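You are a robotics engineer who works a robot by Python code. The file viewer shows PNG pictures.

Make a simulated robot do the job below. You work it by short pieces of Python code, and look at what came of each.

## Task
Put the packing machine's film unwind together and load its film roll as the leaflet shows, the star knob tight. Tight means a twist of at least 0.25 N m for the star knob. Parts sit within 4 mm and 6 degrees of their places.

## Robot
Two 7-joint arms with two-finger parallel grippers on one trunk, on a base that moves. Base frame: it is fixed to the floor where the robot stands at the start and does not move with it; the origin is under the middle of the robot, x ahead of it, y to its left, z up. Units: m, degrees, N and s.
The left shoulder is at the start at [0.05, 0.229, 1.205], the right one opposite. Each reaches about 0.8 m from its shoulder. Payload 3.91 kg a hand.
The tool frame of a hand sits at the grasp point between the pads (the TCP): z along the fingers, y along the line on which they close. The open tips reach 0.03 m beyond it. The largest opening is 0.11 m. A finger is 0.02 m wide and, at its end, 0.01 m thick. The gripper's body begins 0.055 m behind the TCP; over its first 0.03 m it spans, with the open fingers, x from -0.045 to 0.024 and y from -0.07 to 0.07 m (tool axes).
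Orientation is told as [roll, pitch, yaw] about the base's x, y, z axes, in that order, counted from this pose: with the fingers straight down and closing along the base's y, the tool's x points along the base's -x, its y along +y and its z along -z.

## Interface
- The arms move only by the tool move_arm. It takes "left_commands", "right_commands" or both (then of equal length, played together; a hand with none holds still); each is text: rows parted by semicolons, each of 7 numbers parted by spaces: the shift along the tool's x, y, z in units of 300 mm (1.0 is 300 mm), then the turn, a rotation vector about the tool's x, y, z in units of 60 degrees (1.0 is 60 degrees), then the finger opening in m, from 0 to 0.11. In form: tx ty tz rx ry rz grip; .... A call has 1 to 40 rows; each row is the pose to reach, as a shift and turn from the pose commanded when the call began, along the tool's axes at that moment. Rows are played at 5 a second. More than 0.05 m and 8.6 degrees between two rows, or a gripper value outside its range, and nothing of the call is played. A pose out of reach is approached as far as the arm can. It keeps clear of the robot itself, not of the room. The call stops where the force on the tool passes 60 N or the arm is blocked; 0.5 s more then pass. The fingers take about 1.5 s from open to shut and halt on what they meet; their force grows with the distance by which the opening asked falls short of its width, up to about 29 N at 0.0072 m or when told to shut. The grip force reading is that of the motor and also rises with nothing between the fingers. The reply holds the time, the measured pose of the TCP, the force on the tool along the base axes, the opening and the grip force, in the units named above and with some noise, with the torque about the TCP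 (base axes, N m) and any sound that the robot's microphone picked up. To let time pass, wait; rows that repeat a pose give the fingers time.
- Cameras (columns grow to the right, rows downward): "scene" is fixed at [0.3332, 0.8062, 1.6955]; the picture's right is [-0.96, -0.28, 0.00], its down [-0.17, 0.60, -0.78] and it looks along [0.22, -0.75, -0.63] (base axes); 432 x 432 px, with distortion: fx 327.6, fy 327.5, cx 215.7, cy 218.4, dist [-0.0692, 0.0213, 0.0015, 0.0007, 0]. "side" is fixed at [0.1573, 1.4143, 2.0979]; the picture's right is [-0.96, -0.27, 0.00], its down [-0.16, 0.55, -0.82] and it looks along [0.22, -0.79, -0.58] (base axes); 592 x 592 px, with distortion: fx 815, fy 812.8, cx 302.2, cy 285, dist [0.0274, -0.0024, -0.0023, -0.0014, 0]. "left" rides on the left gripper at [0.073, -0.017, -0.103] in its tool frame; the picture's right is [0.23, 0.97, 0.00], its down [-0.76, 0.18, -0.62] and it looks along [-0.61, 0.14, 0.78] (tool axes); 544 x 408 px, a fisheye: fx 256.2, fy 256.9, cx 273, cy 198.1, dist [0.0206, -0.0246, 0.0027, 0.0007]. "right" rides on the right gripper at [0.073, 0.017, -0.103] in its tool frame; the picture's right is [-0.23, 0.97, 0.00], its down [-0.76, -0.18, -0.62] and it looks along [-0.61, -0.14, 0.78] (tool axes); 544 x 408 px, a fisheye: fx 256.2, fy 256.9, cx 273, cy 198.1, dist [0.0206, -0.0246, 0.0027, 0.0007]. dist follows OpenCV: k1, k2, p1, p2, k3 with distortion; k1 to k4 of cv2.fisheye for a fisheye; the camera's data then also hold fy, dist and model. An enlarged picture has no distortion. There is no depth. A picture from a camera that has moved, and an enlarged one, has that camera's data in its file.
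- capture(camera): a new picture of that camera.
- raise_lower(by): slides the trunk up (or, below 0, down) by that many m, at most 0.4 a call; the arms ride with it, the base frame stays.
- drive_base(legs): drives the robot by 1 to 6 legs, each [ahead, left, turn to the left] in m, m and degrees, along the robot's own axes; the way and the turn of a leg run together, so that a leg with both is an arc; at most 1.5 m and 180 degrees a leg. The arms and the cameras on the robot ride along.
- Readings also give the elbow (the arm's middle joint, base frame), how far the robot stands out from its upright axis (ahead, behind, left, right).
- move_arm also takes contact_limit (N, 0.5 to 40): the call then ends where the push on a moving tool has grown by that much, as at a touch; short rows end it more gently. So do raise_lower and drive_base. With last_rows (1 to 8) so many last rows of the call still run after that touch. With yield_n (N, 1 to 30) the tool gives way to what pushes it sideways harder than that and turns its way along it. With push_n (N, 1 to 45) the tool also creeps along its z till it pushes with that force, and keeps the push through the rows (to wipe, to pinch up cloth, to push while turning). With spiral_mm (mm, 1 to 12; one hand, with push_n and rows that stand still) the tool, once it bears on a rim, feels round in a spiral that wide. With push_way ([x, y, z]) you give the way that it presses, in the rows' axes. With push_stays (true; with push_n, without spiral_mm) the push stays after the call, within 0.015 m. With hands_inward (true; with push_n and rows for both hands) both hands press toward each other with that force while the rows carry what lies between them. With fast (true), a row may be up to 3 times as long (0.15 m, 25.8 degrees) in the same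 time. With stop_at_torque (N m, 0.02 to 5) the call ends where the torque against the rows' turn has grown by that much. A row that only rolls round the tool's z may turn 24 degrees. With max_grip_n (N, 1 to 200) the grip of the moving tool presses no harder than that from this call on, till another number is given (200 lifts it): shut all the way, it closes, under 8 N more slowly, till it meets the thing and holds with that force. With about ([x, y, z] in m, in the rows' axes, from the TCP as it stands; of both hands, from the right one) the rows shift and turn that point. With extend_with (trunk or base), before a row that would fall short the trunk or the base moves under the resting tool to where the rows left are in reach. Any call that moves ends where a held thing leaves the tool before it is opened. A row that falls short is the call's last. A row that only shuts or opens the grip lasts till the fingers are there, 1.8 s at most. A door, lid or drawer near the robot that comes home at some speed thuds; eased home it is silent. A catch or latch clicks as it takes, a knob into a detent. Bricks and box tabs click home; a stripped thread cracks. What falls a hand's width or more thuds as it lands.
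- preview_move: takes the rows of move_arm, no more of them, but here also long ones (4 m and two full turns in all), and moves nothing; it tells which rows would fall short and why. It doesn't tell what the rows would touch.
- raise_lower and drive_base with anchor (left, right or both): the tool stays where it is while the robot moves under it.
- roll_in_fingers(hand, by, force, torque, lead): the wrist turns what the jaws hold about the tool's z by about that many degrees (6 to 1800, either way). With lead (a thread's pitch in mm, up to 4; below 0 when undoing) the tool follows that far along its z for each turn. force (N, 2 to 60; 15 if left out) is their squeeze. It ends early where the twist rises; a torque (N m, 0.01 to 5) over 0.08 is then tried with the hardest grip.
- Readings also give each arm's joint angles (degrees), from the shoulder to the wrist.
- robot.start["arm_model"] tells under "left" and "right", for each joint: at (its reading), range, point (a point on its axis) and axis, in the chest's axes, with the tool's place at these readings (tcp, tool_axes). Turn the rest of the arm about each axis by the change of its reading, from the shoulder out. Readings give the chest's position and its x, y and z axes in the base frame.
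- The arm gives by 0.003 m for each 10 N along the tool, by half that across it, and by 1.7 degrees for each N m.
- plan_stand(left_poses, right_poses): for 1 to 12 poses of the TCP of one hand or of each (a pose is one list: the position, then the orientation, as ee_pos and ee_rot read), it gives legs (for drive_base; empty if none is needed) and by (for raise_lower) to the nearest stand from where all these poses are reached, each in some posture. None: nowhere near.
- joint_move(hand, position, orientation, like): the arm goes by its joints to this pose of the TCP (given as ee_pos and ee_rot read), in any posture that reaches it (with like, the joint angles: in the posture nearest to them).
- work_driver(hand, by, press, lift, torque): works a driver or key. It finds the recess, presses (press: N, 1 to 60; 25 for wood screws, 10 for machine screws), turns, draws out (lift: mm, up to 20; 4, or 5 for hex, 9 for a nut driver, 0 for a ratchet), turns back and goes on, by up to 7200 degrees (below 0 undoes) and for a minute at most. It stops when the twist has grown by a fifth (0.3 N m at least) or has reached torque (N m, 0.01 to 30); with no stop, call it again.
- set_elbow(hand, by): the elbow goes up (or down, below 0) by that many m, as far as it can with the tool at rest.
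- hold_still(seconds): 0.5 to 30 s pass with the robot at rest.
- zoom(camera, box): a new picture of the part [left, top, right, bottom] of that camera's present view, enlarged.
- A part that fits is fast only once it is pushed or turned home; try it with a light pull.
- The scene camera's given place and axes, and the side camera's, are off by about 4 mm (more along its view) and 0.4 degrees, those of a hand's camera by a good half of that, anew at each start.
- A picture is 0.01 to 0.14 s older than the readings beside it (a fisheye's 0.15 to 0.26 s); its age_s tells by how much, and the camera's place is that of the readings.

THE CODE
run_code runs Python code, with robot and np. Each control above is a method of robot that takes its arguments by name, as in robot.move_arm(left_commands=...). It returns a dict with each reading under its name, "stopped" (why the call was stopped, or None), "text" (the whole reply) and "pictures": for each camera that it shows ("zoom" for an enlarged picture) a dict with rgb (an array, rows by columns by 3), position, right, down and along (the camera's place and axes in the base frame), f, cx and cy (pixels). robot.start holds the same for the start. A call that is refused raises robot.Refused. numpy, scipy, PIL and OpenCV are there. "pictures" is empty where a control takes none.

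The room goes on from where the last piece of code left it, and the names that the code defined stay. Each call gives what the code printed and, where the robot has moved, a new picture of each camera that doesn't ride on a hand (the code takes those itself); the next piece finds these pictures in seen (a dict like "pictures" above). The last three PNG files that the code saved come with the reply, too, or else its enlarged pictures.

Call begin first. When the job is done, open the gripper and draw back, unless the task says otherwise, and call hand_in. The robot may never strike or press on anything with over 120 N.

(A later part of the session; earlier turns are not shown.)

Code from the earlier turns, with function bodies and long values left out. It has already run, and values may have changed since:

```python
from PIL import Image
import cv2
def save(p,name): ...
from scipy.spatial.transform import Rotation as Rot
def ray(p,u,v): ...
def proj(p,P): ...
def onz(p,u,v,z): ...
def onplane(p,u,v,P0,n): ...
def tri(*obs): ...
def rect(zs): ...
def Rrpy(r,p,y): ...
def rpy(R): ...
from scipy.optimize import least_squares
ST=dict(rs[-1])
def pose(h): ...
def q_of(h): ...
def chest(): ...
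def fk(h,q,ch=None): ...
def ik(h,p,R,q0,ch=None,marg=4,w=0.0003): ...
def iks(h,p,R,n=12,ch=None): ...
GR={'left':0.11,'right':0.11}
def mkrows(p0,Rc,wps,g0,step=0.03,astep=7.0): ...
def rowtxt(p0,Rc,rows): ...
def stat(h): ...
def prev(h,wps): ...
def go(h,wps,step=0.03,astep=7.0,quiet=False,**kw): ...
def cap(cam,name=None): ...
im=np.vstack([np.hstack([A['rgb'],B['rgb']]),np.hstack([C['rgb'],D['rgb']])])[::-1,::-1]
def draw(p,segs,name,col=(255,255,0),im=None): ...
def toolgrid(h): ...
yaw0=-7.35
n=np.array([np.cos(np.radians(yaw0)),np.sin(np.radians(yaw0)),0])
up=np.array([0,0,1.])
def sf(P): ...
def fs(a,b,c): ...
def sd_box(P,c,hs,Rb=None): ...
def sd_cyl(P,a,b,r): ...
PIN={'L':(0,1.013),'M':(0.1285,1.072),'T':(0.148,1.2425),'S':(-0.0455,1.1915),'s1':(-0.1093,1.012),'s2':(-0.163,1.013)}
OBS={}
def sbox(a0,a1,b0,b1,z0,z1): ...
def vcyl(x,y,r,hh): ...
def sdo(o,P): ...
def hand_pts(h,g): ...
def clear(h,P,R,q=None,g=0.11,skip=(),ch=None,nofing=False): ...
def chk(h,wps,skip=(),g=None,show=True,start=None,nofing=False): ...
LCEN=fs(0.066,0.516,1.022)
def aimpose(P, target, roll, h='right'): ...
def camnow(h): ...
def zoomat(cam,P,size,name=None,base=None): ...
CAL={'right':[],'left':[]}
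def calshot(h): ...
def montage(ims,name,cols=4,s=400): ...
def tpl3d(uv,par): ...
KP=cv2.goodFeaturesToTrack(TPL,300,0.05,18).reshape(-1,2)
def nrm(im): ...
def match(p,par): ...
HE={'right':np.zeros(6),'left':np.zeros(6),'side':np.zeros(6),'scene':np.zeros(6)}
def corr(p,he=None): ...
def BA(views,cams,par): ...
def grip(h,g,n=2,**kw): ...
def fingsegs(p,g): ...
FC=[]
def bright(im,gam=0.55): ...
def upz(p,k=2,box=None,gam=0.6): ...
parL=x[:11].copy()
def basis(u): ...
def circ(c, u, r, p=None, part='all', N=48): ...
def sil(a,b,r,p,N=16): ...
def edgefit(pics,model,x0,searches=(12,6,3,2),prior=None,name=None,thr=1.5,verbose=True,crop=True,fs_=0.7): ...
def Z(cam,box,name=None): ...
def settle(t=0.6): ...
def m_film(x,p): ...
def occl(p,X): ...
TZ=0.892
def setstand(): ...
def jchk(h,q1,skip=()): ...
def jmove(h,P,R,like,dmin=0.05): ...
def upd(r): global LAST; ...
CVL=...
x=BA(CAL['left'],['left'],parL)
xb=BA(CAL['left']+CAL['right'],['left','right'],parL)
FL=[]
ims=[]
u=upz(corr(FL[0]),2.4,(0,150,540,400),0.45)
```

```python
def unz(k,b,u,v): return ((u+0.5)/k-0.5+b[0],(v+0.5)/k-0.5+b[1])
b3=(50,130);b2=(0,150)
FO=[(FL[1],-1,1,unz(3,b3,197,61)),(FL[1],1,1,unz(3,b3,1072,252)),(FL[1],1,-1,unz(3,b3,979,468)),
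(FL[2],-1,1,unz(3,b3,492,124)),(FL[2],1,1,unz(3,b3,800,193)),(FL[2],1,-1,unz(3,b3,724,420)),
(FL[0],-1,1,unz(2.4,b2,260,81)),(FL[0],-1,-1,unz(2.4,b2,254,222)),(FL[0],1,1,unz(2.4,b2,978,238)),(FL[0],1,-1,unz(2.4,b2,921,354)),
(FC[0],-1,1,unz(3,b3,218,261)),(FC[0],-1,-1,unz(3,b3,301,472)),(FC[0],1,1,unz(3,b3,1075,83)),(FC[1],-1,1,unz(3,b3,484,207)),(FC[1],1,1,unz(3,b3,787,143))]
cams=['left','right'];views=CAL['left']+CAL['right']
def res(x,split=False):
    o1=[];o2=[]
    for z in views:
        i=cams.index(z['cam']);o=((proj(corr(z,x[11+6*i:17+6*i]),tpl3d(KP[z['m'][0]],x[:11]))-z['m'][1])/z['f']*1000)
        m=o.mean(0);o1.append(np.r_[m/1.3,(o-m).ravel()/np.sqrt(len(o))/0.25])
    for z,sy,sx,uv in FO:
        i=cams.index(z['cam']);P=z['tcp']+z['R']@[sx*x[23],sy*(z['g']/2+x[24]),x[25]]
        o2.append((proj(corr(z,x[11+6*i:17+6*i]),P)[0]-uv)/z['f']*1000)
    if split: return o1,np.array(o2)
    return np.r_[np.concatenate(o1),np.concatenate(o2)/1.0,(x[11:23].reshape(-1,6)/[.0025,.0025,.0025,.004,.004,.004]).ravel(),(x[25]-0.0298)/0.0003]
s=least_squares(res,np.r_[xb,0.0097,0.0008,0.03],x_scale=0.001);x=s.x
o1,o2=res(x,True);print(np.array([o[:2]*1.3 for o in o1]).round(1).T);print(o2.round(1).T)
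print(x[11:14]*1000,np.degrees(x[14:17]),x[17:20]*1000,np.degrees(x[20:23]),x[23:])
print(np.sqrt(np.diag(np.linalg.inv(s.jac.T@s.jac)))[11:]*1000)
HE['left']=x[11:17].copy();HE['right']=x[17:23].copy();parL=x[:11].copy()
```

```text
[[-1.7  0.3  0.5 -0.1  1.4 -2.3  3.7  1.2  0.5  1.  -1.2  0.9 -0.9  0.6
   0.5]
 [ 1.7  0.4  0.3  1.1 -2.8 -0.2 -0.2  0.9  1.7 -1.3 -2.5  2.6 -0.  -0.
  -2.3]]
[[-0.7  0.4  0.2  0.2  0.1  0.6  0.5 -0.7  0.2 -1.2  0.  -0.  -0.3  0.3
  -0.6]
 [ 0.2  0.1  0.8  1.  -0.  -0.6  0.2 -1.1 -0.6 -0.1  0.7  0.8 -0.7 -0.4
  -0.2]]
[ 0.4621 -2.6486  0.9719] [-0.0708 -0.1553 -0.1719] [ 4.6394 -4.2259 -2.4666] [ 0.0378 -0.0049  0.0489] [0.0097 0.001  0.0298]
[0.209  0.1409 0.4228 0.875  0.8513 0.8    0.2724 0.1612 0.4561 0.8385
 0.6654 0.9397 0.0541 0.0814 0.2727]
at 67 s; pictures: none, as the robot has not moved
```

```python
def look(h,P,size,name=None,base=None):
    base=corr(base if base is not None else cap(h))
    d=np.linalg.norm(np.array(P)-base['position']);s=max(size/d*base['f']*1.15,base['rgb'].shape[1]/6.5)
    return zoomat(h,P,min(s,400),name,base)
PT={'sensA':(0.5555,0.109,.05,.011),'sensB':(0.434,0.2895,.05,.011),'spA':(0.403,0.0136,.016,.011),'spB':(0.6655,-0.0514,.016,.011),'spC':(0.4306,0.2236,.016,.011),
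'y0':(0.562,0.163,.011,.016),'y1':(0.491,0.357,.011,.016),'y2':(0.532,0.453,.011,.016),'cap1':(0.738,0.238,.018,.01),'cap2':(0.69,0.255,.018,.01),'cap3':(0.454,0.437,.018,.01),
'dark':(0.51,0.03,.008,.045),'brown':(0.428,-0.12,.005,.04),'mand':(0.466,0.143,.155,.037),'blue':(0.633,0.378,.005,.06)}
SV={k:[] for k in PT};OV=[]
GR['left']=0.11
for P,R in [([0.42,0.36,1.14],Rrpy(0,0,-5)),([0.40,0.17,1.19],Rrpy(0,0,-5))]:
    d,e,q=chk('left',[(P,R)])
    if d<0.04: print('skip');continue
    go('left',(P,R));settle();b=cap('left');OV.append(b)
    for k,(x_,y_,hh,r_) in PT.items(): SV[k].append(look('left',[x_,y_,TZ+hh/2],max(2*r_,hh)*1.5,base=b))
save(np.hstack([o['rgb'] for o in OV]),'ov.png')
montage([bright(SV[k][0]['rgb'],0.7) for k in PT],'m1',5,280);montage([bright(SV[k][1]['rgb'],0.7) for k in PT],'m2',5,280)
```

```text
chk [(0.106, 'mand', 'finger', 5), (0.166, 'sensB', 'finger', 10), (0.218, 'table', 'finger', 10)] ikerr 0.0000 limit margin 11 q [ 116.   68.  -98.  102.  -77.  104. -150.] n 11
left pos [0.4198, 0.3582, 1.1397] rot [-0.3, -0.4, -5.0] F [0.1, -0.2, -1.6] M [0.01, 0.01, 0.02] gap 0.1099 gf 0.0 q [117.3, 68.3, -99.5, 102.5, -76.6, 102.9, -149.9] elb [0.1688, 0.511, 1.2576] chz 1.1985
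chk [(0.098, 'mand', 'finger', 4), (0.171, 'sensB', 'finger', 0), (0.223, 'table', 'finger', 0)] ikerr 0.0000 limit margin 12 q [ 121.   43.  -95.  106.  -64.  100. -121.] n 10
left pos [0.4003, 0.1691, 1.1893] rot [0.1, -0.2, -4.6] F [0.0, 0.3, -0.4] M [0.04, 0.01, 0.02] gap 0.1099 gf 0.1 q [120.5, 43.2, -94.3, 106.3, -64.0, 99.6, -120.3] elb [0.2552, 0.4246, 1.3189] chz 1.1998
at 72 s; pictures: scene, side, ov.png, m1.png, m2.png
```

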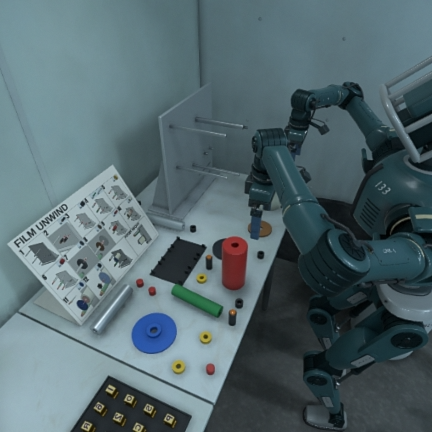

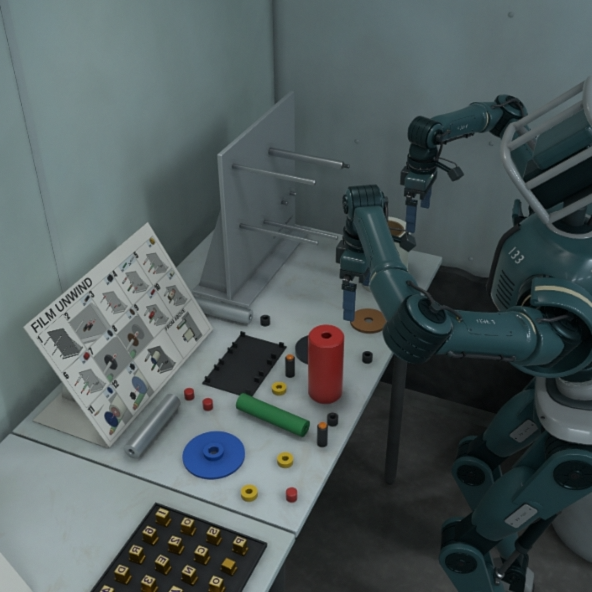

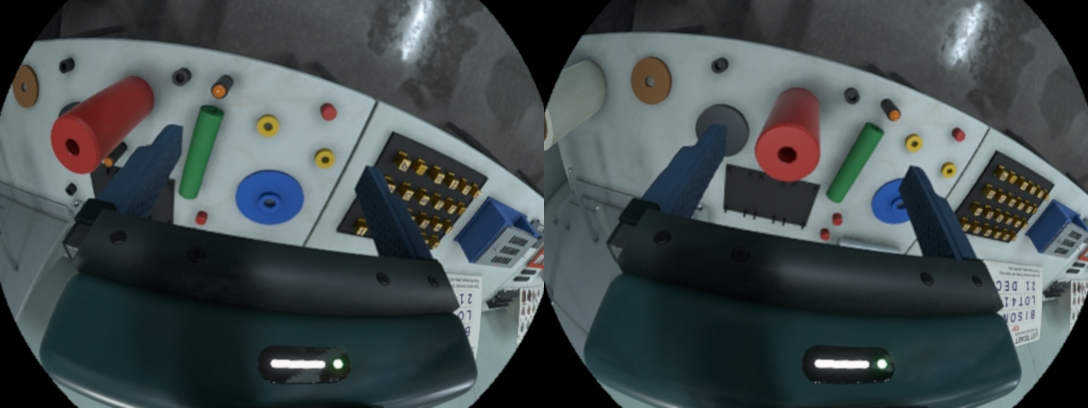

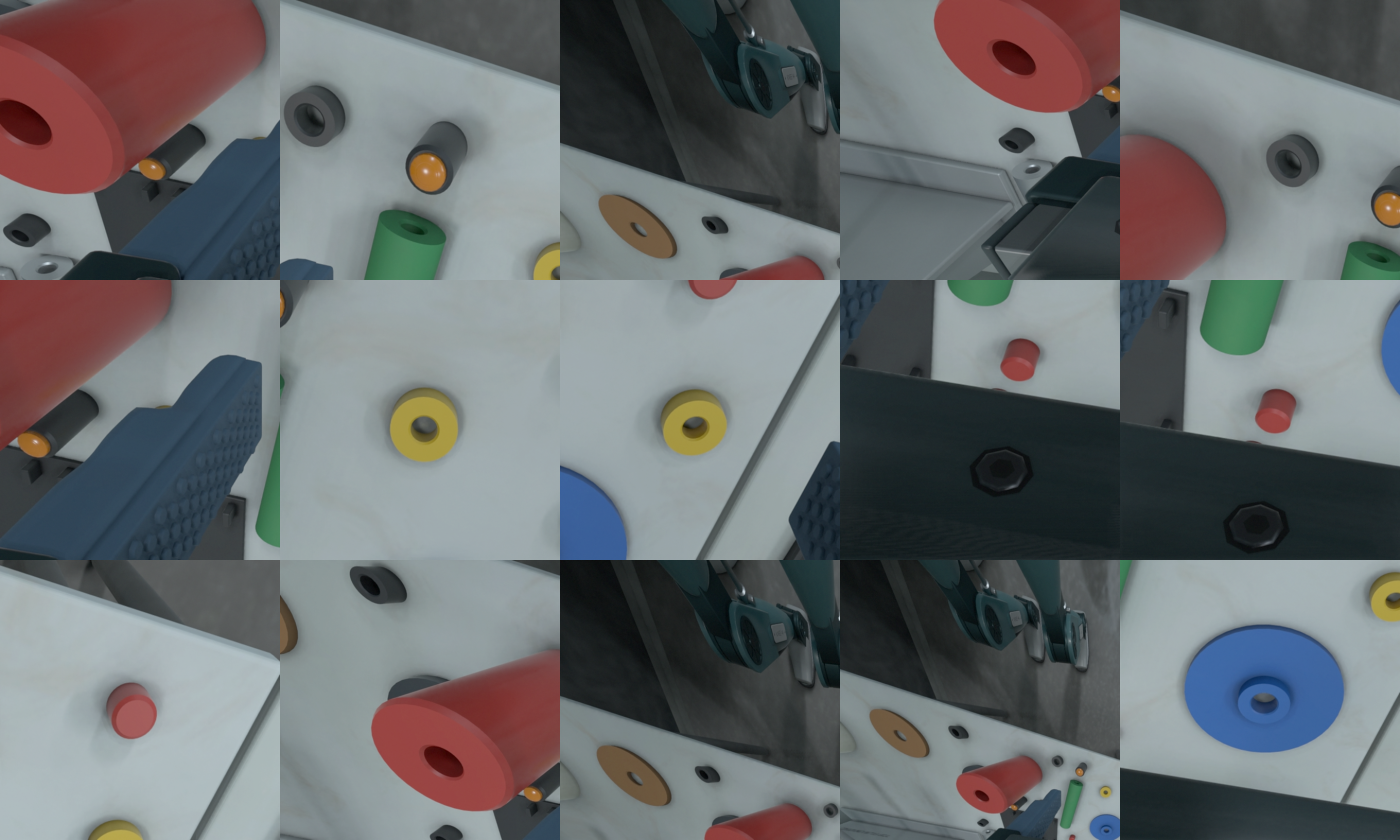

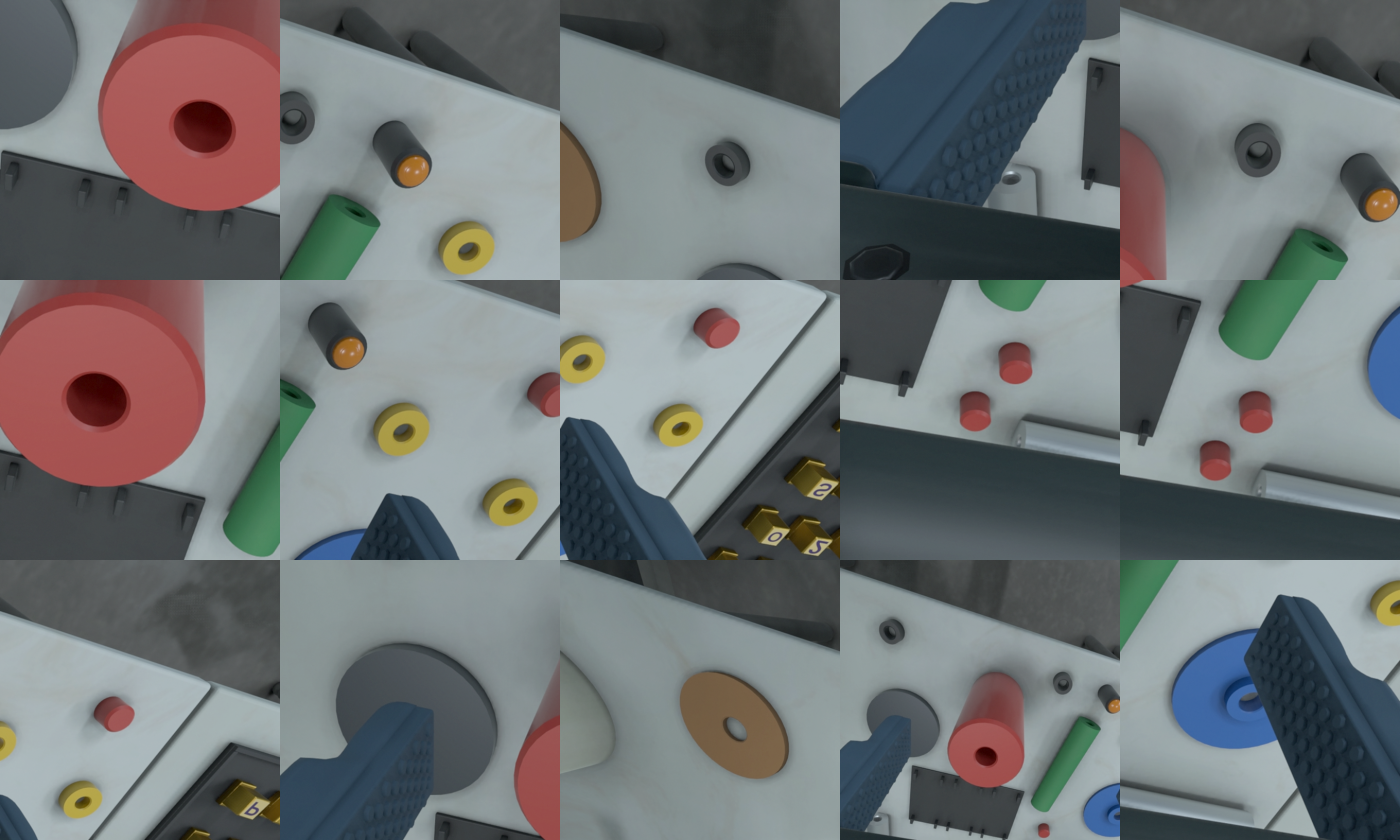

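```python
# fixed cameras
for cam,box in[('side',[15,215,225,455]),('scene',[0,160,165,325])]:
    z=Z(cam,box);m=match(z,parL);X=tpl3d(KP[m[0]],parL)
    s=least_squares(lambda h_:np.r_[((proj(corr(z,h_),X)-m[1])/z['f']*1000).ravel()/np.sqrt(len(X))/0.3,h_/[.004,.004,.004,.007,.007,.007]],np.zeros(6),x_scale=0.001)
    HE[cam]=s.x;print(cam,len(X),s.x[:3]*1000,np.degrees(s.x[3:]))
def m_vc(hole=True,tz=None):
    def m(x,p):
        c=np.array([x[0],x[1],x[2]]);b=np.array([x[0],x[1],TZ if tz is None else x[5]])
        o=[circ(c,up,x[3]),circ(b,up,x[3],p,'near'),sil(b,c,x[3],p,8)]
        if hole: o.append(circ(c,up,x[4],N=24))
        return o
    return m
outs=[]
def fitv(k,pics,hole=None,x0=None,searches=(20,10,5,3,2),tz=False):
    x_,y_,hh,r_=PT[k] if x0 is None else x0
    x=edgefit(pics,m_vc(hole is not None,tz=1 if tz else None),[x_,y_,TZ+hh,r_,hole or 0.005,TZ],searches=searches,prior=[.003,.003,.002,.001,.001,.002],name='tmp',verbose=False)
    outs.append(np.array(Image.open('tmp.png')));print(k,x[:2],'h %.4f D %.4f d %.4f tz %.4f'%(x[2]-x[5],2*x[3],2*x[4],x[5]));return x
for k,hole in[('spC',.006),('y1',.006),('y2',.006),('cap2',None),('cap3',None),('mand',.009)]:
    x=fitv(k,SV[k],hole,tz=True)
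save(cv2.resize(np.vstack([np.hstack(outs[i:i+2]) for i in(0,2,4)]),None,fx=0.7,fy=0.7,interpolation=cv2.INTER_AREA),'tmp.png')
```

```text
side 252 [ 0.0176  0.6252 -0.1794] [ 0.2125  0.0226 -0.0025]
scene 252 [ 0.6373  0.8887 -1.4115] [ 0.5611 -0.0122 -0.3062]
spC [0.4326 0.2263] h 0.0316 D 0.0187 d 0.0185 tz 0.8694
y1 [0.4932 0.3584] h 0.0115 D 0.0317 d 0.0124 tz 0.8823
y2 [0.5348 0.4559] h 0.0115 D 0.0318 d 0.0125 tz 0.8820
cap2 [0.6966 0.2559] h 0.0175 D 0.0216 d 0.0100 tz 0.8807
cap3 [0.4554 0.4403] h 0.0176 D 0.0217 d 0.0100 tz 0.8828
mand [0.4678 0.1439] h 0.1543 D 0.0744 d 0.0201 tz 0.8858
at 72 s; pictures: tmp.png
```

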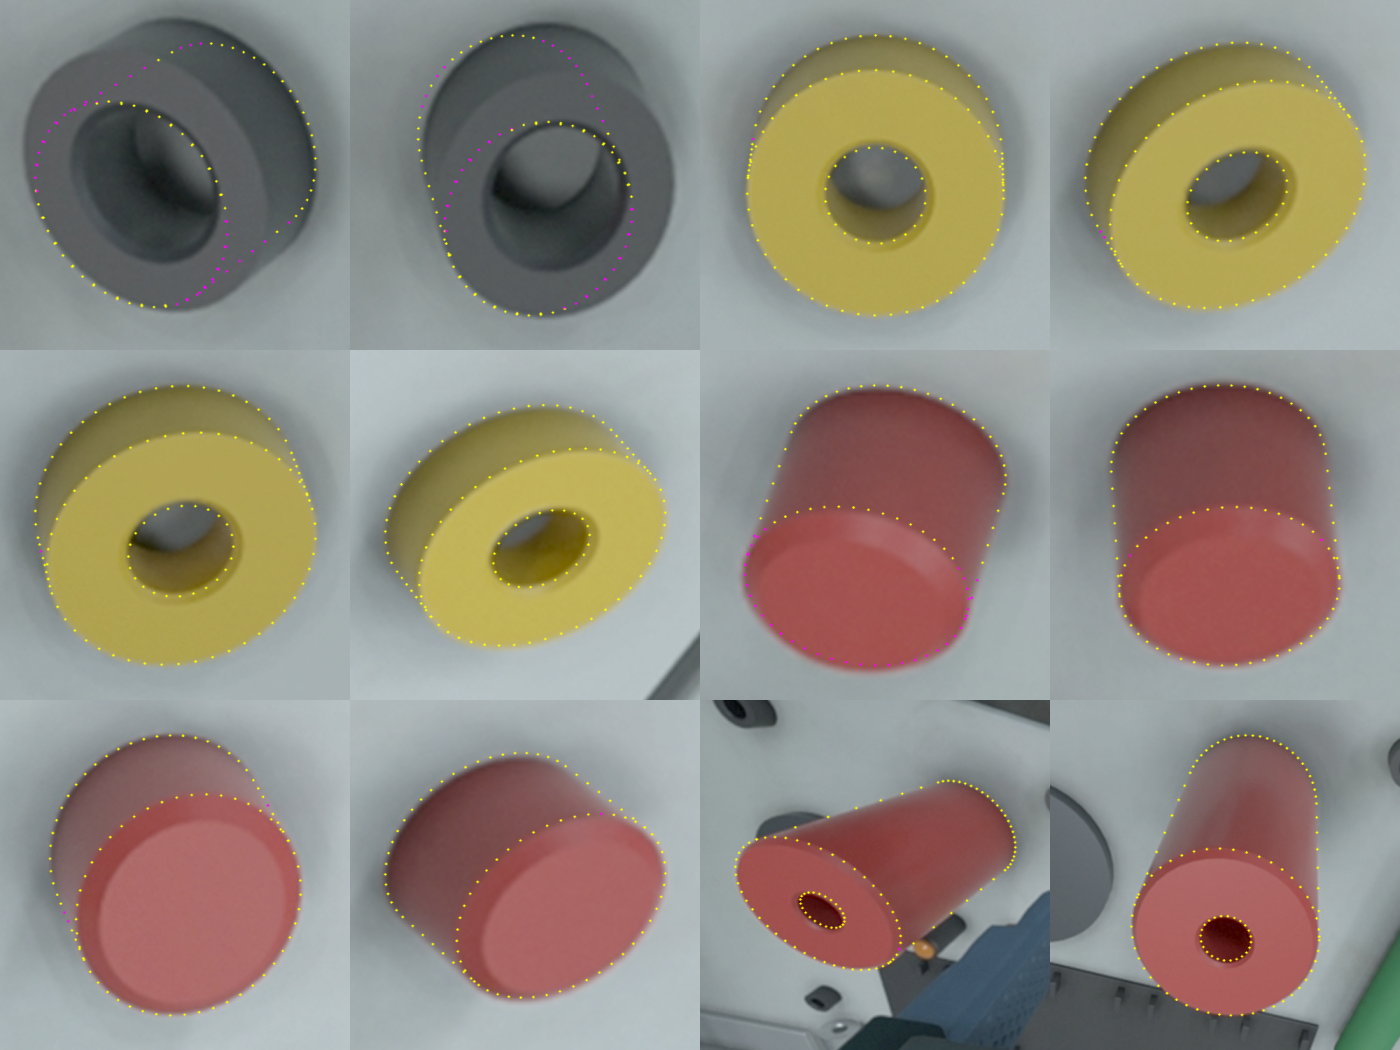

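```python
TZL=0.8825
def m_vc2(tz,hole=True):
    def m(x,p):
        c=np.array([x[0],x[1],tz+x[2]]);b=np.array([x[0],x[1],tz])
        o=[circ(c,up,x[3]),circ(b,up,x[3],p,'near'),sil(b,c,x[3],p,8)]
        if hole: o.append(circ(c,up,x[4],N=24))
        return o
    return m
outs=[]
def fitv(k,pics,x0,tz,hole=True,searches=(12,6,3,2)):
    x=edgefit(pics,m_vc2(tz,hole),x0,searches=searches,prior=[.003,.003,.001,.0005,.0005],name='tmp',verbose=False)
    im=np.array(Image.open('tmp.png'));outs.extend([im[:,i:i+500] for i in range(0,im.shape[1],500)]);print(k,x[:2],'h %.4f D %.4f d %.4f'%(x[2],2*x[3],2*x[4]));return x
k=544/280
def cen(key,i,u,v,z): return onz(corr(SV[key][i]),u*k,v*k,z)[:2]
fitv('spC',SV['spC'],[*cen('spC',0,1288-1120,163,TZL+.016),.016,.012,.007],TZL)
fitv('spA',SV['spA'][1:],[*cen('spA',1,726-560,166,TZL+.016),.016,.012,.007],TZL)
fitv('sensB',SV['sensB'],[*cen('sensB',0,429-280,168,TZL+.045),.045,.011,.007],TZL,False)
fitv('blue',SV['blue'][:1],[*cen('blue',0,1264-1120,690-560,TZL+.005),.005,.062,.007],TZL,False)
fitv('brown',SV['brown'][1:],[*cen('brown',1,735-560,728-560,TZL+.005),.005,.042,.01],TZL)
fitv('dark',SV['dark'][1:],[*cen('dark',1,416-280,719-560,TZL+.008),.008,.048,.01],TZL,False)
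def m_hc(x,p):
    c=np.array(x[:3]);u=np.array([np.cos(x[3]),np.sin(x[3]),0]);a=c-u*x[4]/2;b=c+u*x[4]/2;o=[sil(a,b,x[5],p,20)]
    for e,s in((a,-1),(b,1)): o.append(circ(e,u,x[5],p,'all' if (p['position']-e)@u*s>0 else 'near',32))
    return o
ga=onz(corr(OV[0]),211,111,TZL+.018);gb=onz(corr(OV[0]),191,193,TZL+.018);print(ga,gb)
xg=edgefit(OV,m_hc,[*(ga+gb)/2,np.arctan2(*(gb-ga)[1::-1]),0.15,0.018],searches=(4,3,2,2),name='tmp');print(xg,np.degrees(xg[3]))
im=np.array(Image.open('tmp.png'));outs+= [im[:,:500],im[:,500:]]
montage(outs,'tmp',5,300)
```

```text
spC [0.4304 0.2276] h 0.0176 D 0.0238 d 0.0146
spA [0.4031 0.0143] h 0.0177 D 0.0237 d 0.0146
sensB [0.4361 0.2903] h 0.0475 D 0.0217 d 0.0140
blue [0.6341 0.3806] h 0.0056 D 0.1233 d 0.0140
brown [ 0.4297 -0.1249] h 0.0073 D 0.0891 d 0.0204
dark [0.5207 0.0163] h 0.0000 D 0.0974 d 0.0200
[0.4757 0.2746 0.9005] [0.6284 0.2411 0.9005]
Traceback (most recent call last):
  File "code31", line 27, in <module>
    xg=edgefit(OV,m_hc,[*(ga+gb)/2,np.arctan2(*(gb-ga)[1::-1]),0.15,0.018],searches=(4,3,2,2),name='tmp');print(xg,np.degrees(xg[3]))
  File "code21", line 50, in edgefit
    sol=least_squares(res,x,loss='cauchy',f_scale=max(fs_,s/6),x_scale=0.001);x=sol.x
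  File "code21", line 47, in res
    r=[((proj(p,pts(x,p)[0])-e)*nn).sum(1)[ok] for p,(ok,e,nn) in zip(pics,obs)]
         ~~~~~~~~~~~~~~~~~~~^~
ValueError: operands could not be broadcast together with shapes (72,2) (88,2)
at 72 s; pictures: tmp.png
```

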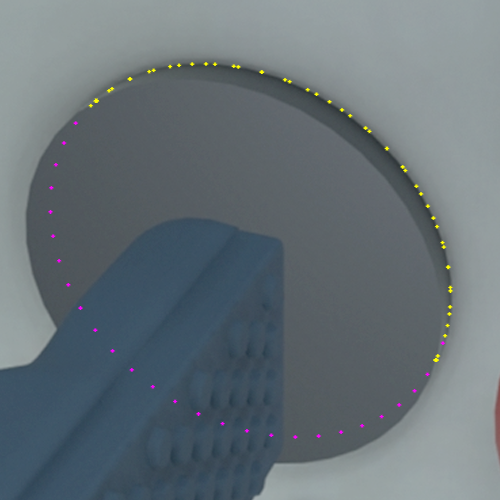

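```python
def m_hc(x,p):
    c=np.array(x[:3]);u=np.array([np.cos(x[3]),np.sin(x[3]),0]);a=c-u*x[4]/2;b=c+u*x[4]/2;o=[sil(a,b,x[5],p,20)]
    for e,s in((a,-1),(b,1)): o.append(circ(e,u,x[5],p,'all',24) if (p['position']-e)@u*s>0 else circ(e,u,x[5],p,'near',48))
    return o
xg=edgefit(OV,m_hc,[*(ga+gb)/2,np.arctan2(*(gb-ga)[1::-1]),0.15,0.018],searches=(4,3,2,2),name='tmp');print(xg,np.degrees(xg[3]))
PT={'sensA':(0.5575,0.110,.053,.011),'sensB':(0.4361,0.2903,.053,.011),'spA':(0.4031,0.0143,.018,.012),'spB':(0.6655,-0.0514,.018,.012),'spC':(0.4304,0.2276,.018,.012),
'y0':(0.562,0.163,.012,.016),'y1':(0.4932,0.3584,.012,.016),'y2':(0.5348,0.4559,.012,.016),'cap1':(0.744,0.238,.02,.011),'cap2':(0.6966,0.2559,.02,.011),'cap3':(0.4554,0.4403,.02,.011),
'dark':(0.523,0.013,.01,.05),'brown':(0.4297,-0.1249,.008,.045),'mand':(0.4678,0.1439,.157,.0375),'blue':(0.6341,0.3806,.018,.062)}
TZ=0.886
for k,(x_,y_,hh,r_) in PT.items(): OBS[k]=vcyl(x_,y_,r_,hh)
OBS['film']=vcyl(0.4294,-0.3068,0.06,0.156);setstand()
ug=np.array([np.cos(xg[3]),np.sin(xg[3]),0]);OBS['green']=('cyl',xg[:3]-ug*xg[4]/2,xg[:3]+ug*xg[4]/2,0.018)
GR['left']=0.0
wp=[([0.425,0.375,1.15],Rrpy(0,0,-5),0.02),([0.425,0.375,0.95],None,0.0)]
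d,e,q=chk('left',wp)
```

```text
fit n,medres [(88, 0.15), (88, 0.09)]
[ 0.5517  0.2551  0.8977 -0.2604  0.1585  0.0176] -14.921673951157784
chk [(0.034, 'table', 'finger', 20), (0.05, 'y1', 'finger', 20), (0.052, 'cap3', 'finger', 20)] ikerr 0.0000 limit margin 10 q [  98.   71. -110.  104.  -91.   77. -152.] n 21
at 72 s; pictures: tmp.png
```

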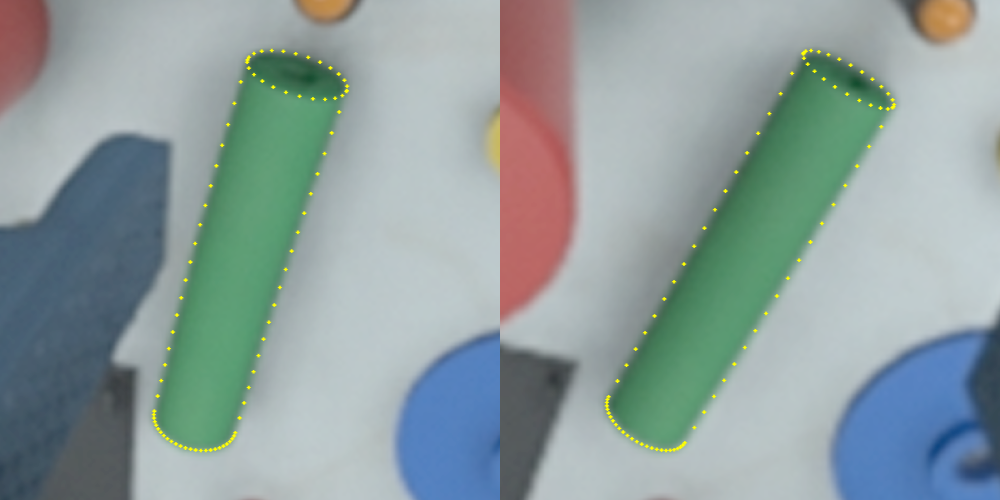

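```python
go('left',[([0.425,0.375,1.15],Rrpy(0,0,-5),0.02),([0.425,0.375,0.95],None,0.005)])
settle();za=look('left',[0.4932,0.3584,0.888],0.045)
go('left',([0.425,0.375,0.90],Rrpy(0,0,-5)),step=0.003,contact_limit=3)
print(LAST['text'][:400])
settle();stat('left');print(ST['left_mean force'])
zb=look('left',[0.4932,0.3584,0.888],0.045)
P,R=pose('left');print('tip z',P[2]-0.0298)
go('left',([0.425,0.375,1.0],Rrpy(0,0,-5)))
settle();zc=look('left',[0.4932,0.3584,0.888],0.045)
montage([za,zb,zc],'m',3,400)
```

```text
left pos [0.4239, 0.3785, 0.9487] rot [0.3, 0.3, -5.0] F [-0.3, 0.1, 1.0] M [0.01, 0.02, 0.0] gap 0.0055 gf 0.1 q [94.8, 71.1, -107.6, 103.4, -91.6, 77.4, -152.8] elb [0.1683, 0.5165, 1.206] chz 1.2038
STOPPED: stopped in row 16 (left hand): the force on the tool changed by as much as was asked; the commanded pose now lies on the row's line, as far along as the tool got
  >> stopped in row 16 (left hand): the force on the tool changed by as much as was asked; the commanded pose now lies on the row's line, as far along as the tool got
left pos [0.4265, 0.3741, 0.9102] rot [-0.2, 0.2, -5.0] F [-0.2, -0.2, 0.7] M [0.02, 0.0, 0.01] gap 0.0055 gf 0.0 q [89.8, 69.2, -108.7, 101.5, -93.7, 71.6, -152.1] elb [0.1764, 0.5114, 1.1946] chz 1.2037
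clock: 79.7
left_ee_pos: [0.4265, 0.3741, 0.9102]
left_ee_rot: [-0.2, 0.2, -5.0]
left_ft_force: [-0.2, -0.2, 0.7]
left_moment: [0.02, 0.0, 0.01]
left_finger_gap: 0.0055
left_finger_force: 0.0
left_joint angles: [89.8, 69.2, -108.7, 101.5, -93.7, 71.6, -152.1]
left_elbow: [0.1764, 0.5114, 1.1946]
right_ee_pos: [0.3504, -0.2414, 1.1484]
right_ee_rot: [-0.4, 0.3, -7.1]
right_ft_force: [0.2, 0.5, -0.1
left pos [0.4265, 0.3741, 0.9102] rot [-0.2, 0.3, -5.0] F [-0.6, 0.2, -0.3] M [0.02, -0.02, -0.01] gap 0.0055 gf 0.1 q [89.8, 69.1, -108.7, 101.5, -93.6, 71.6, -152.1] elb [0.1784, 0.5124, 1.1984] chz 1.2037
[-0.55, 0.02, 0.9]
tip z 0.8804
left pos [0.4247, 0.3746, 0.9997] rot [-0.1, -0.1, -5.2] F [0.5, 0.2, -0.1] M [0.02, 0.03, 0.01] gap 0.0055 gf 0.1 q [98.0, 72.5, -102.1, 105.3, -88.9, 84.8, -152.5] elb [0.1623, 0.5192, 1.2161] chz 1.2037
at 82 s; pictures: scene, side, m.png
```

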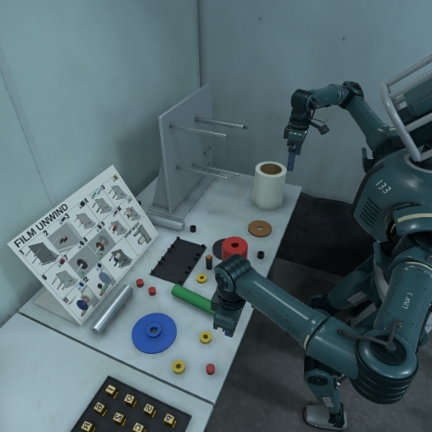

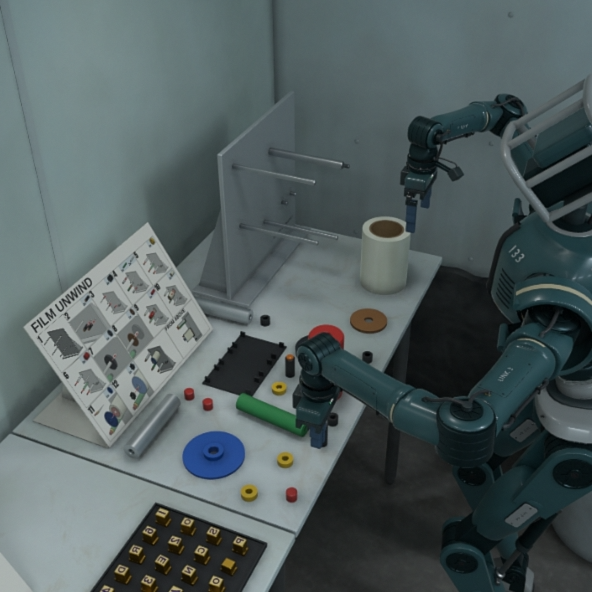

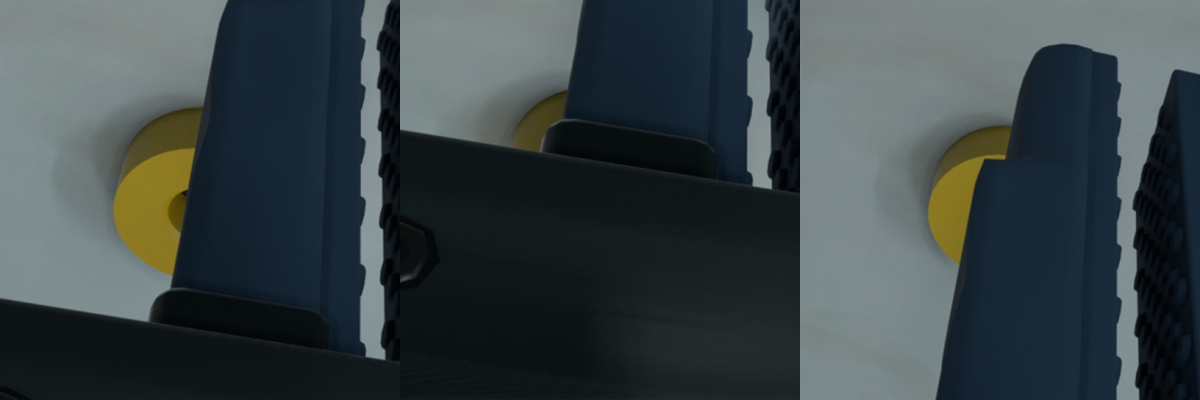

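```python
TZL=0.880
def raw(h,d,g=None,n=1,hold=0):
    P,R=pose(h);t=R.T@np.array(d)/0.3;g=GR[h] if g is None else g
    rows=['%.6f %.6f %.6f 0 0 0 %.4f'%(*(t*(i+1)/n),g) for i in range(n)];rows+=[rows[-1]]*hold
    return upd(robot.move_arm(**{h+'_commands':';'.join(rows)}))
for d,n_ in[([0,0,0.1],4),([0,0.001,0],1),([0,0.001,0],1),([0,-0.001,0],1),([0,-0.001,0],1),([0.0005,0,0],1),([0,0,-0.0005],1),([0,0.05,0],2),([0,-0.05,0],2),([0,0.05,0],8),([0,-0.05,0],8)]:
    P0=pose('left')[0];t0=ST['clock'];raw('left',d,n=n_);a_=(pose('left')[0]-P0-d)*1000;t1=ST['clock'];settle(0.5);b_=(pose('left')[0]-P0-d)*1000;settle(1.5);c_=(pose('left')[0]-P0-d)*1000
    print(d,n_,'dt %.1f'%(t1-t0),a_.round(1),b_.round(1),c_.round(1),ST['left_ee_rot'],ST['chest position'])
```

```text
[0, 0, 0.1] 4 dt 1.2 [-0.7  0.5 -1. ] [-0.8  0.7 -1.5] [-0.8 -0.3 -1.2] [0.0, -0.1, -5.1] [0.0004, 0.0003, 1.2056]
[0, 0.001, 0] 1 dt 0.6 [ 0.6 -0.8  1.9] [ 0.5 -0.8  1.7] [ 0.5 -0.7  1.7] [0.0, -0.1, -5.1] [0.0004, 0.0003, 1.2056]
[0, 0.001, 0] 1 dt 0.3 [-0.7  1.3 -1.5] [-0.7  1.4 -1.5] [-0.7  1.3 -1.5] [0.0, -0.1, -5.1] [0.0004, 0.0003, 1.2056]
[0, -0.001, 0] 1 dt 0.4 [0.6 0.2 1.1] [0.6 0.1 1.2] [0.6 0.1 1.1] [0.0, -0.1, -5.1] [0.0004, 0.0003, 1.2056]
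[0, -0.001, 0] 1 dt 0.5 [ 0.3  0.6 -0.6] [ 0.3  0.5 -0.7] [ 0.3  0.6 -0.7] [0.0, -0.1, -5.1] [0.0004, 0.0003, 1.2056]
[0.0005, 0, 0] 1 dt 0.3 [-0.5  0.   0. ] [-0.5  0.   0. ] [-0.5  0.   0. ] [0.0, -0.1, -5.1] [0.0004, 0.0003, 1.2056]
[0, 0, -0.0005] 1 dt 0.3 [0.  0.  0.5] [0.  0.  0.5] [0.  0.  0.5] [0.0, -0.1, -5.1] [0.0004, 0.0003, 1.2056]
[0, 0.05, 0] 2 dt 0.8 [ 2.2 -1.8  1. ] [ 2.1 -1.8  0.9] [ 2.2 -2.   0.9] [0.0, -0.1, -5.1] [0.0004, 0.0003, 1.2056]
[0, -0.05, 0] 2 dt 0.8 [-0.9  1.2 -1.2] [-0.8  1.3 -1.2] [-0.8  1.4 -1.2] [0.0, -0.2, -5.0] [0.0004, 0.0003, 1.2056]
[0, 0.05, 0] 8 dt 2.0 [-1.4 -0.1  0. ] [-1.5 -0.   0. ] [-1.5 -0.1  0. ] [0.0, -0.2, -5.0] [0.0004, 0.0003, 1.2056]
[0, -0.05, 0] 8 dt 2.0 [ 0.5 -0.9  1.2] [ 0.5 -0.6  1.1] [ 0.5 -0.5  1.2] [0.0, -0.2, -5.0] [0.0004, 0.0003, 1.2072]
at 113 s; pictures: scene, side
```

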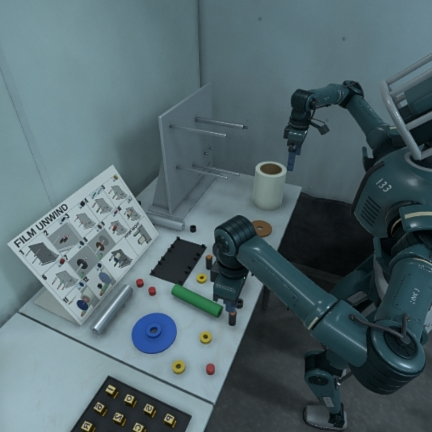

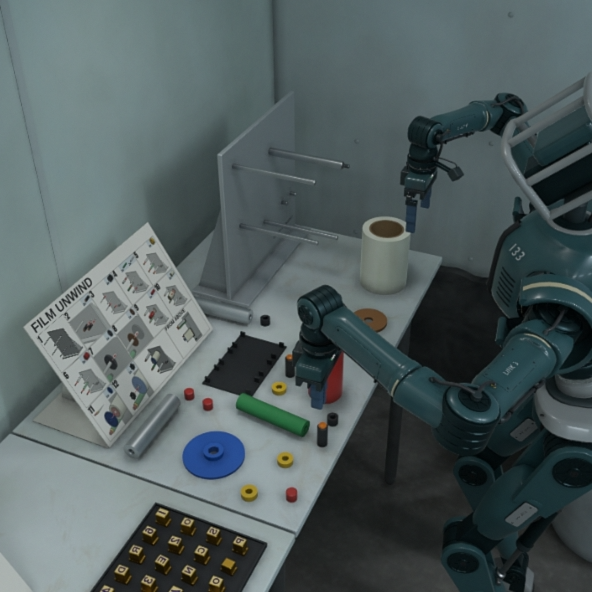

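```python
CMD={h:pose(h) for h in('left','right')}
def sync(h=None):
    for k in([h] if h else('left','right')): CMD[k]=pose(k)
def blend(h,al):
    P,R=pose(h);Pc,Rc=CMD[h]
    if np.linalg.norm(P-Pc)>0.008: al=1
    CMD[h]=(Pc+al*(P-Pc),Rot.from_rotvec(al*Rot.from_matrix(R@Rc.T).as_rotvec()).as_matrix()@Rc)
def go(h,wps,step=0.03,astep=7.0,quiet=False,al=0.3,**kw):
    if isinstance(wps,tuple): wps=[wps]
    p0,Rc=CMD[h];rows=mkrows(p0,Rc,wps,GR[h],step,astep)
    while rows:
        ch_,rows=rows[:36],rows[36:]
        p0,Rc=CMD[h]
        r=upd(robot.move_arm(**{h+'_commands':rowtxt(p0,Rc,ch_)},**kw));GR[h]=ch_[-1][2]
        if r['stopped']:
            P,R=pose(h);L_=[(p0,Rc,0)]+ch_;best=None
            for (A,_,_),(B,RB,_) in zip(L_[:-1],L_[1:]):
                d=B-A;t=np.clip((P-A)@d/max(d@d,1e-12),0,1);Q=A+t*d
                if best is None or np.linalg.norm(Q-P)<best[0]: best=(np.linalg.norm(Q-P),Q,RB)
            CMD[h]=(best[1],best[2]) if best[0]<0.006 and np.degrees(Rot.from_matrix(best[2]@R.T).magnitude())<2 else (P,R)
            break
        CMD[h]=(ch_[-1][0],ch_[-1][1])
        if 'out of reach' in r['text'] or np.linalg.norm(pose(h)[0]-CMD[h][0])>0.012: print('fell short',pose(h)[0]-CMD[h][0]);sync(h);r['short']=True;break
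        if not rows: blend(h,al)
    if not quiet: stat(h)
    return r
def sgo(h,wps,dmin=0.02,skip=(),nofing=False,**kw):
    d,e,q=chk(h,wps,skip=skip,nofing=nofing)
    if d<dmin or e>0.004: raise RuntimeError('path not clear / not reachable')
    return go(h,wps,**kw)
def upd(r):
    global LAST
    LAST=r
    for k,v in r.items():
        if k not in('pictures',): ST[k]=v
    if r.get('stopped'): print('STOPPED:',r['stopped'][:160])
    for ln in r['text'].split('\n'):
        key=ln.split(':')[0]
        if not(key.startswith(('left_','right_','stopped in')) or 'joints allow' in key or key in('clock','trunk travel left (down, up)','robot x, y, heading','stands out','chest position','chest axes')) and ln.strip():
            print('  >>',ln)
    return r
sgo('left',[([0.38,0.36,1.22],Rrpy(0,-10,10),0.11)])
sgo('right',[([0.38,-0.22,1.22],Rrpy(0,-10,0),0.05)])
def mkch(a,b,hd,z=1.204):
    P=fs(a,b,z);return P,Rot.from_euler('z',hd,degrees=True).as_matrix()
print(sf(chest()[0]))
def graspR(tilt,yaw): return Rrpy(0,-tilt,yaw)
chS=mkch(-0.74,0.50,yaw0)
for k in('sensA','sensB'):
    G=np.array([*PT[k][:2],0.888+0.03])
    for yw in(0,20,40,60,80,100):
        R=graspR(30,yw);P=G-0.018*R[:,2]
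        q,e,ea,pts=ik('right',P,R,np.array([105,30,-100,100,-85,75,-130.]),chS)
        print(k,yw,q.round(0),round(e,3),clear('right',P,R,q,0.04,(k,'table'),chS)[:3])
```

```text
chk [(0.14, 'mand', 'finger', 0), (0.149, 'sensB', 'finger', 0), (0.182, 'cap3', 'finger', 0)] ikerr 0.0000 limit margin 4 q [ 120.   73.  -86.  111.  -77.  111. -130.] n 7
left pos [0.3782, 0.3609, 1.2196] rot [0.0, -10.3, 10.2] F [0.1, -0.2, -0.2] M [0.03, -0.04, 0.01] gap 0.1093 gf 0.0 q [123.4, 73.5, -88.7, 110.8, -76.3, 110.6, -130.5] elb [0.1365, 0.5202, 1.2621] chz 1.2042
chk [(0.096, 'film', 'finger', 0), (0.148, 'pinS', 'body', 0), (0.165, 'pinT', 'body', 3)] ikerr 0.0000 limit margin 15 q [ 128.   55.  -94.  115.  -67.  100. -118.] n 4
right pos [0.3782, -0.2185, 1.2205] rot [0.3, -10.0, -0.4] F [-0.5, -0.2, 1.2] M [-0.03, -0.01, -0.01] gap 0.0499 gf 0.0 q [126.7, 54.8, -92.6, 115.6, -67.5, 100.4, -117.2] elb [0.2073, -0.4721, 1.3195] chz 1.2042
[-0.78    0.2045  1.2042]
sensA 0 [  87.   37. -107.  112. -130.   65. -100.] 0.0 [(-0.036, 'mand', 'wrist'), (0.011, 'y0', 'finger'), (0.026, 'dark', 'finger')]
sensA 20 [  88.   43. -108.  111. -124.   53. -125.] 0.0 [(-0.039, 'mand', 'body'), (0.014, 'y0', 'finger'), (0.031, 'dark', 'finger')]
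sensA 40 [  90.   45. -109.  107. -108.   43. -158.] 0.0 [(-0.024, 'mand', 'body'), (0.017, 'y0', 'finger'), (0.038, 'dark', 'finger')]
sensA 60 [ 113.   32. -143.  107.  -96.   16. -168.] 0.011 [(-0.012, 'mand', 'body'), (0.024, 'y0', 'finger'), (0.046, 'dark', 'finger')]
sensA 80 [ 111.   32. -143.  109. -112.   13. -168.] 0.028 [(0.007, 'mand', 'body'), (0.031, 'y0', 'finger'), (0.046, 'dark', 'finger')]
sensA 100 [ 108.   33. -143.  108. -131.    8. -168.] 0.043 [(0.026, 'mand', 'body'), (0.027, 'y0', 'finger'), (0.038, 'dark', 'finger')]
sensB 0 [  88.    4. -110.  118. -129.   84.  -66.] 0.0 [(0.021, 'spC', 'finger'), (0.022, 'green', 'finger'), (0.046, 'y1', 'finger')]
sensB 20 [  87.   11. -110.  122. -134.   74.  -86.] 0.0 [(0.015, 'green', 'finger'), (0.024, 'spC', 'finger'), (0.041, 'mand', 'body')]
sensB 40 [  87.   19. -109.  123. -133.   62. -110.] 0.0 [(0.01, 'green', 'finger'), (0.025, 'mand', 'body'), (0.029, 'spC', 'finger')]
sensB 60 [  86.   24. -108.  120. -123.   51. -139.] 0.0 [(0.006, 'mand', 'body'), (0.01, 'green', 'finger'), (0.036, 'spC', 'finger')]
sensB 80 [ 107.   15. -129.  115.  -96.   23. -168.] 0.0 [(0.007, 'mand', 'wrist'), (0.011, 'green', 'finger'), (0.044, 'spC', 'finger')]
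sensB 100 [ 118.    3. -143.  116. -102.    3. -168.] 0.014 [(-0.031, 'mand', 'cam'), (0.012, 'green', 'finger'), (0.04, 'spC', 'finger')]
at 116 s; pictures: scene, side
```

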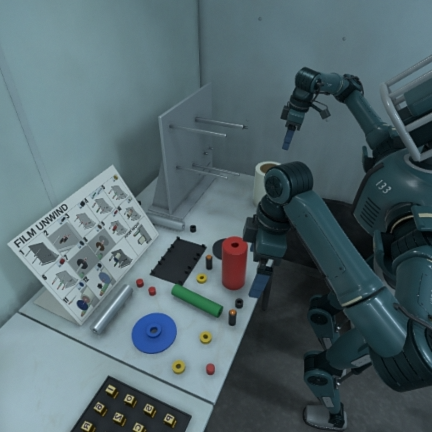

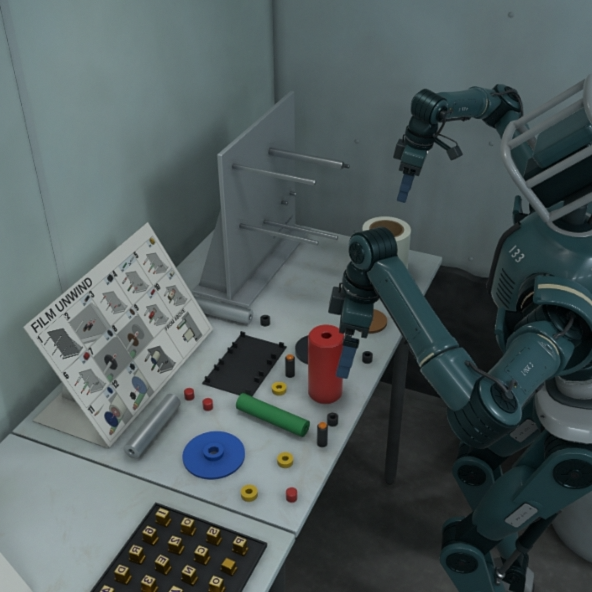

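```python
RZ=lambda d:Rot.from_euler('z',d,degrees=True).as_matrix()
def graspR2(tilt,yaw): return Rrpy(0,-tilt,yaw)@RZ(180)
for k,yws in(('sensA',(80,100,120,140)),('sensB',(-10,10,30))):
    G=np.array([*PT[k][:2],0.888+0.03])
    for yw in yws:
        R=graspR2(30,yw);P=G-0.018*R[:,2]
        q,e,ea,pts=ik('right',P,R,np.array([105,30,-100,100,-85,75,0.]),chS)
        print(k,yw,q.round(0),round(e,3),pts[3].round(2),clear('right',P,R,q,0.04,(k,'table'),chS)[:3])
def insR(tilt,phi,nn=None):
    # part axis (leading) a=(-sin t,0,cos t) in tool frame is laid along n; camera side points to angle phi (0=left,90=up,180=right,-90=down)
    nn=n if nn is None else nn
    l_=np.cross(up,nn);l_/=np.linalg.norm(l_);u_=np.cross(nn,l_)
    c=np.cos(np.radians(phi))*l_+np.sin(np.radians(phi))*u_;t=np.radians(tilt)
    zt=np.cos(t)*nn+np.sin(t)*c;xt=np.cos(t)*c-np.sin(t)*nn
    return np.stack([xt,np.cross(zt,xt),zt],1)
for k in('s1','s2'):
    for phi in(0,-30,-60):
        R=insR(30,phi)
        for a_ in(-0.03,-0.10):
            P=fs(a_,*PIN[k])-0.018*R[:,2]
            q,e,ea,pts=ik('right',P,R,np.array([105,30,-100,100,-85,50,-30.]))
            print(k,phi,a_,q.round(0),round(e,3),pts[3].round(2),clear('right',P,R,q,0.04,('plate','pin'+k))[:3])
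```

```text
sensA 80 [ 80.  43. -95.  91. -75.  56. -47.] 0.0 [ 0.31 -0.17  1.16] [(0.007, 'mand', 'body'), (0.031, 'y0', 'finger'), (0.046, 'dark', 'finger')]
sensA 100 [ 78.  38. -90.  80. -70.  69. -72.] 0.0 [ 0.33 -0.15  1.15] [(0.027, 'mand', 'finger'), (0.027, 'y0', 'finger'), (0.038, 'dark', 'finger')]
sensA 120 [ 82.  31. -96.  70. -63.  79. -94.] 0.0 [ 0.35 -0.12  1.16] [(0.02, 'y0', 'finger'), (0.032, 'dark', 'finger'), (0.032, 'mand', 'finger')]
sensA 140 [  81.   23.  -94.   59.  -65.   90. -113.] 0.0 [ 0.37 -0.09  1.16] [(0.016, 'y0', 'finger'), (0.027, 'dark', 'finger'), (0.04, 'mand', 'finger')]
sensB -10 [  82.    2. -105.  115. -130.   94.  119.] 0.0 [0.4  0.02 1.16] [(0.022, 'spC', 'finger'), (0.027, 'green', 'finger'), (0.044, 'y1', 'finger')]
sensB 10 [  88.    7. -110.  120. -132.   79.  105.] 0.0 [ 0.4  -0.01  1.19] [(0.018, 'green', 'finger'), (0.022, 'spC', 'finger'), (0.047, 'mand', 'body')]
sensB 30 [  90.   14. -112.  123. -134.   66.   85.] 0.0 [ 0.39 -0.04  1.2 ] [(0.012, 'green', 'finger'), (0.026, 'spC', 'finger'), (0.035, 'mand', 'body')]
s1 0 -0.03 [  78.   52. -112.   53. -118.  -37.  -54.] 0.0 [ 0.25 -0.46  1.15] [(0.045, 'pins2', 'finger'), (0.053, 'sbase', 'body'), (0.056, 'table', 'body')]
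s1 0 -0.1 [  76.   67. -107.   77. -112.  -33.  -70.] 0.0 [ 0.18 -0.51  1.16] [(0.004, 'film', 'cam'), (0.056, 'table', 'body'), (0.088, 'pins2', 'finger')]
s1 -30 -0.03 [  90.   55. -120.   62. -128.  -19.  -69.] 0.0 [ 0.24 -0.47  1.19] [(0.034, 'pins2', 'finger'), (0.059, 'film', 'cam'), (0.069, 'pinL', 'cam')]
s1 -30 -0.1 [  85.   70. -110.   84. -115.  -11.  -92.] 0.0 [ 0.17 -0.51  1.19] [(-0.002, 'film', 'cam'), (0.076, 'table', 'body'), (0.079, 'pinL', 'finger')]
s1 -60 -0.03 [  99.   54. -125.   70. -137.    2.  -82.] 0.0 [ 0.24 -0.47  1.22] [(0.024, 'pins2', 'finger'), (0.057, 'film', 'cam'), (0.063, 'pinL', 'cam')]
s1 -60 -0.1 [  93.   69. -112.   91. -150.   13.  -81.] 0.0 [ 0.18 -0.51  1.2 ] [(-0.006, 'film', 'cam'), (0.071, 'pinL', 'body'), (0.077, 'pinS', 'body')]
s2 0 -0.03 [  79.   51. -118.   42. -122.  -46.  -44.] 0.0 [ 0.25 -0.46  1.15] [(0.042, 'pins1', 'finger'), (0.057, 'sbase', 'body'), (0.057, 'table', 'body')]
s2 0 -0.1 [  79.   68. -113.   69. -120.  -39.  -58.] 0.0 [ 0.18 -0.51  1.17] [(0.047, 'film', 'cam'), (0.057, 'table', 'body'), (0.089, 'pins1', 'finger')]
s2 -30 -0.03 [  92.   55. -128.   54. -133.  -28.  -59.] 0.0 [ 0.24 -0.47  1.2 ] [(0.031, 'pins1', 'finger'), (0.077, 'table', 'body'), (0.079, 'sbase', 'finger')]
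s2 -30 -0.1 [  92.   71. -120.   77. -134.  -19.  -70.] 0.0 [ 0.17 -0.52  1.2 ] [(0.039, 'film', 'cam'), (0.077, 'table', 'body'), (0.083, 'pins1', 'finger')]
s2 -60 -0.03 [  73.   60.  -82.   64.  -78.   17. -165.] 0.0 [ 0.22 -0.49  1.16] [(0.021, 'pins1', 'finger'), (0.083, 'film', 'cam'), (0.085, 'sbase', 'finger')]
s2 -60 -0.1 [ 105.   70. -129.   85. -140.    3.  -87.] 0.0 [ 0.17 -0.52  1.22] [(0.035, 'film', 'cam'), (0.077, 'pins1', 'finger'), (0.096, 'sbase', 'finger')]
at 116 s; pictures: none, as the robot has not moved
```

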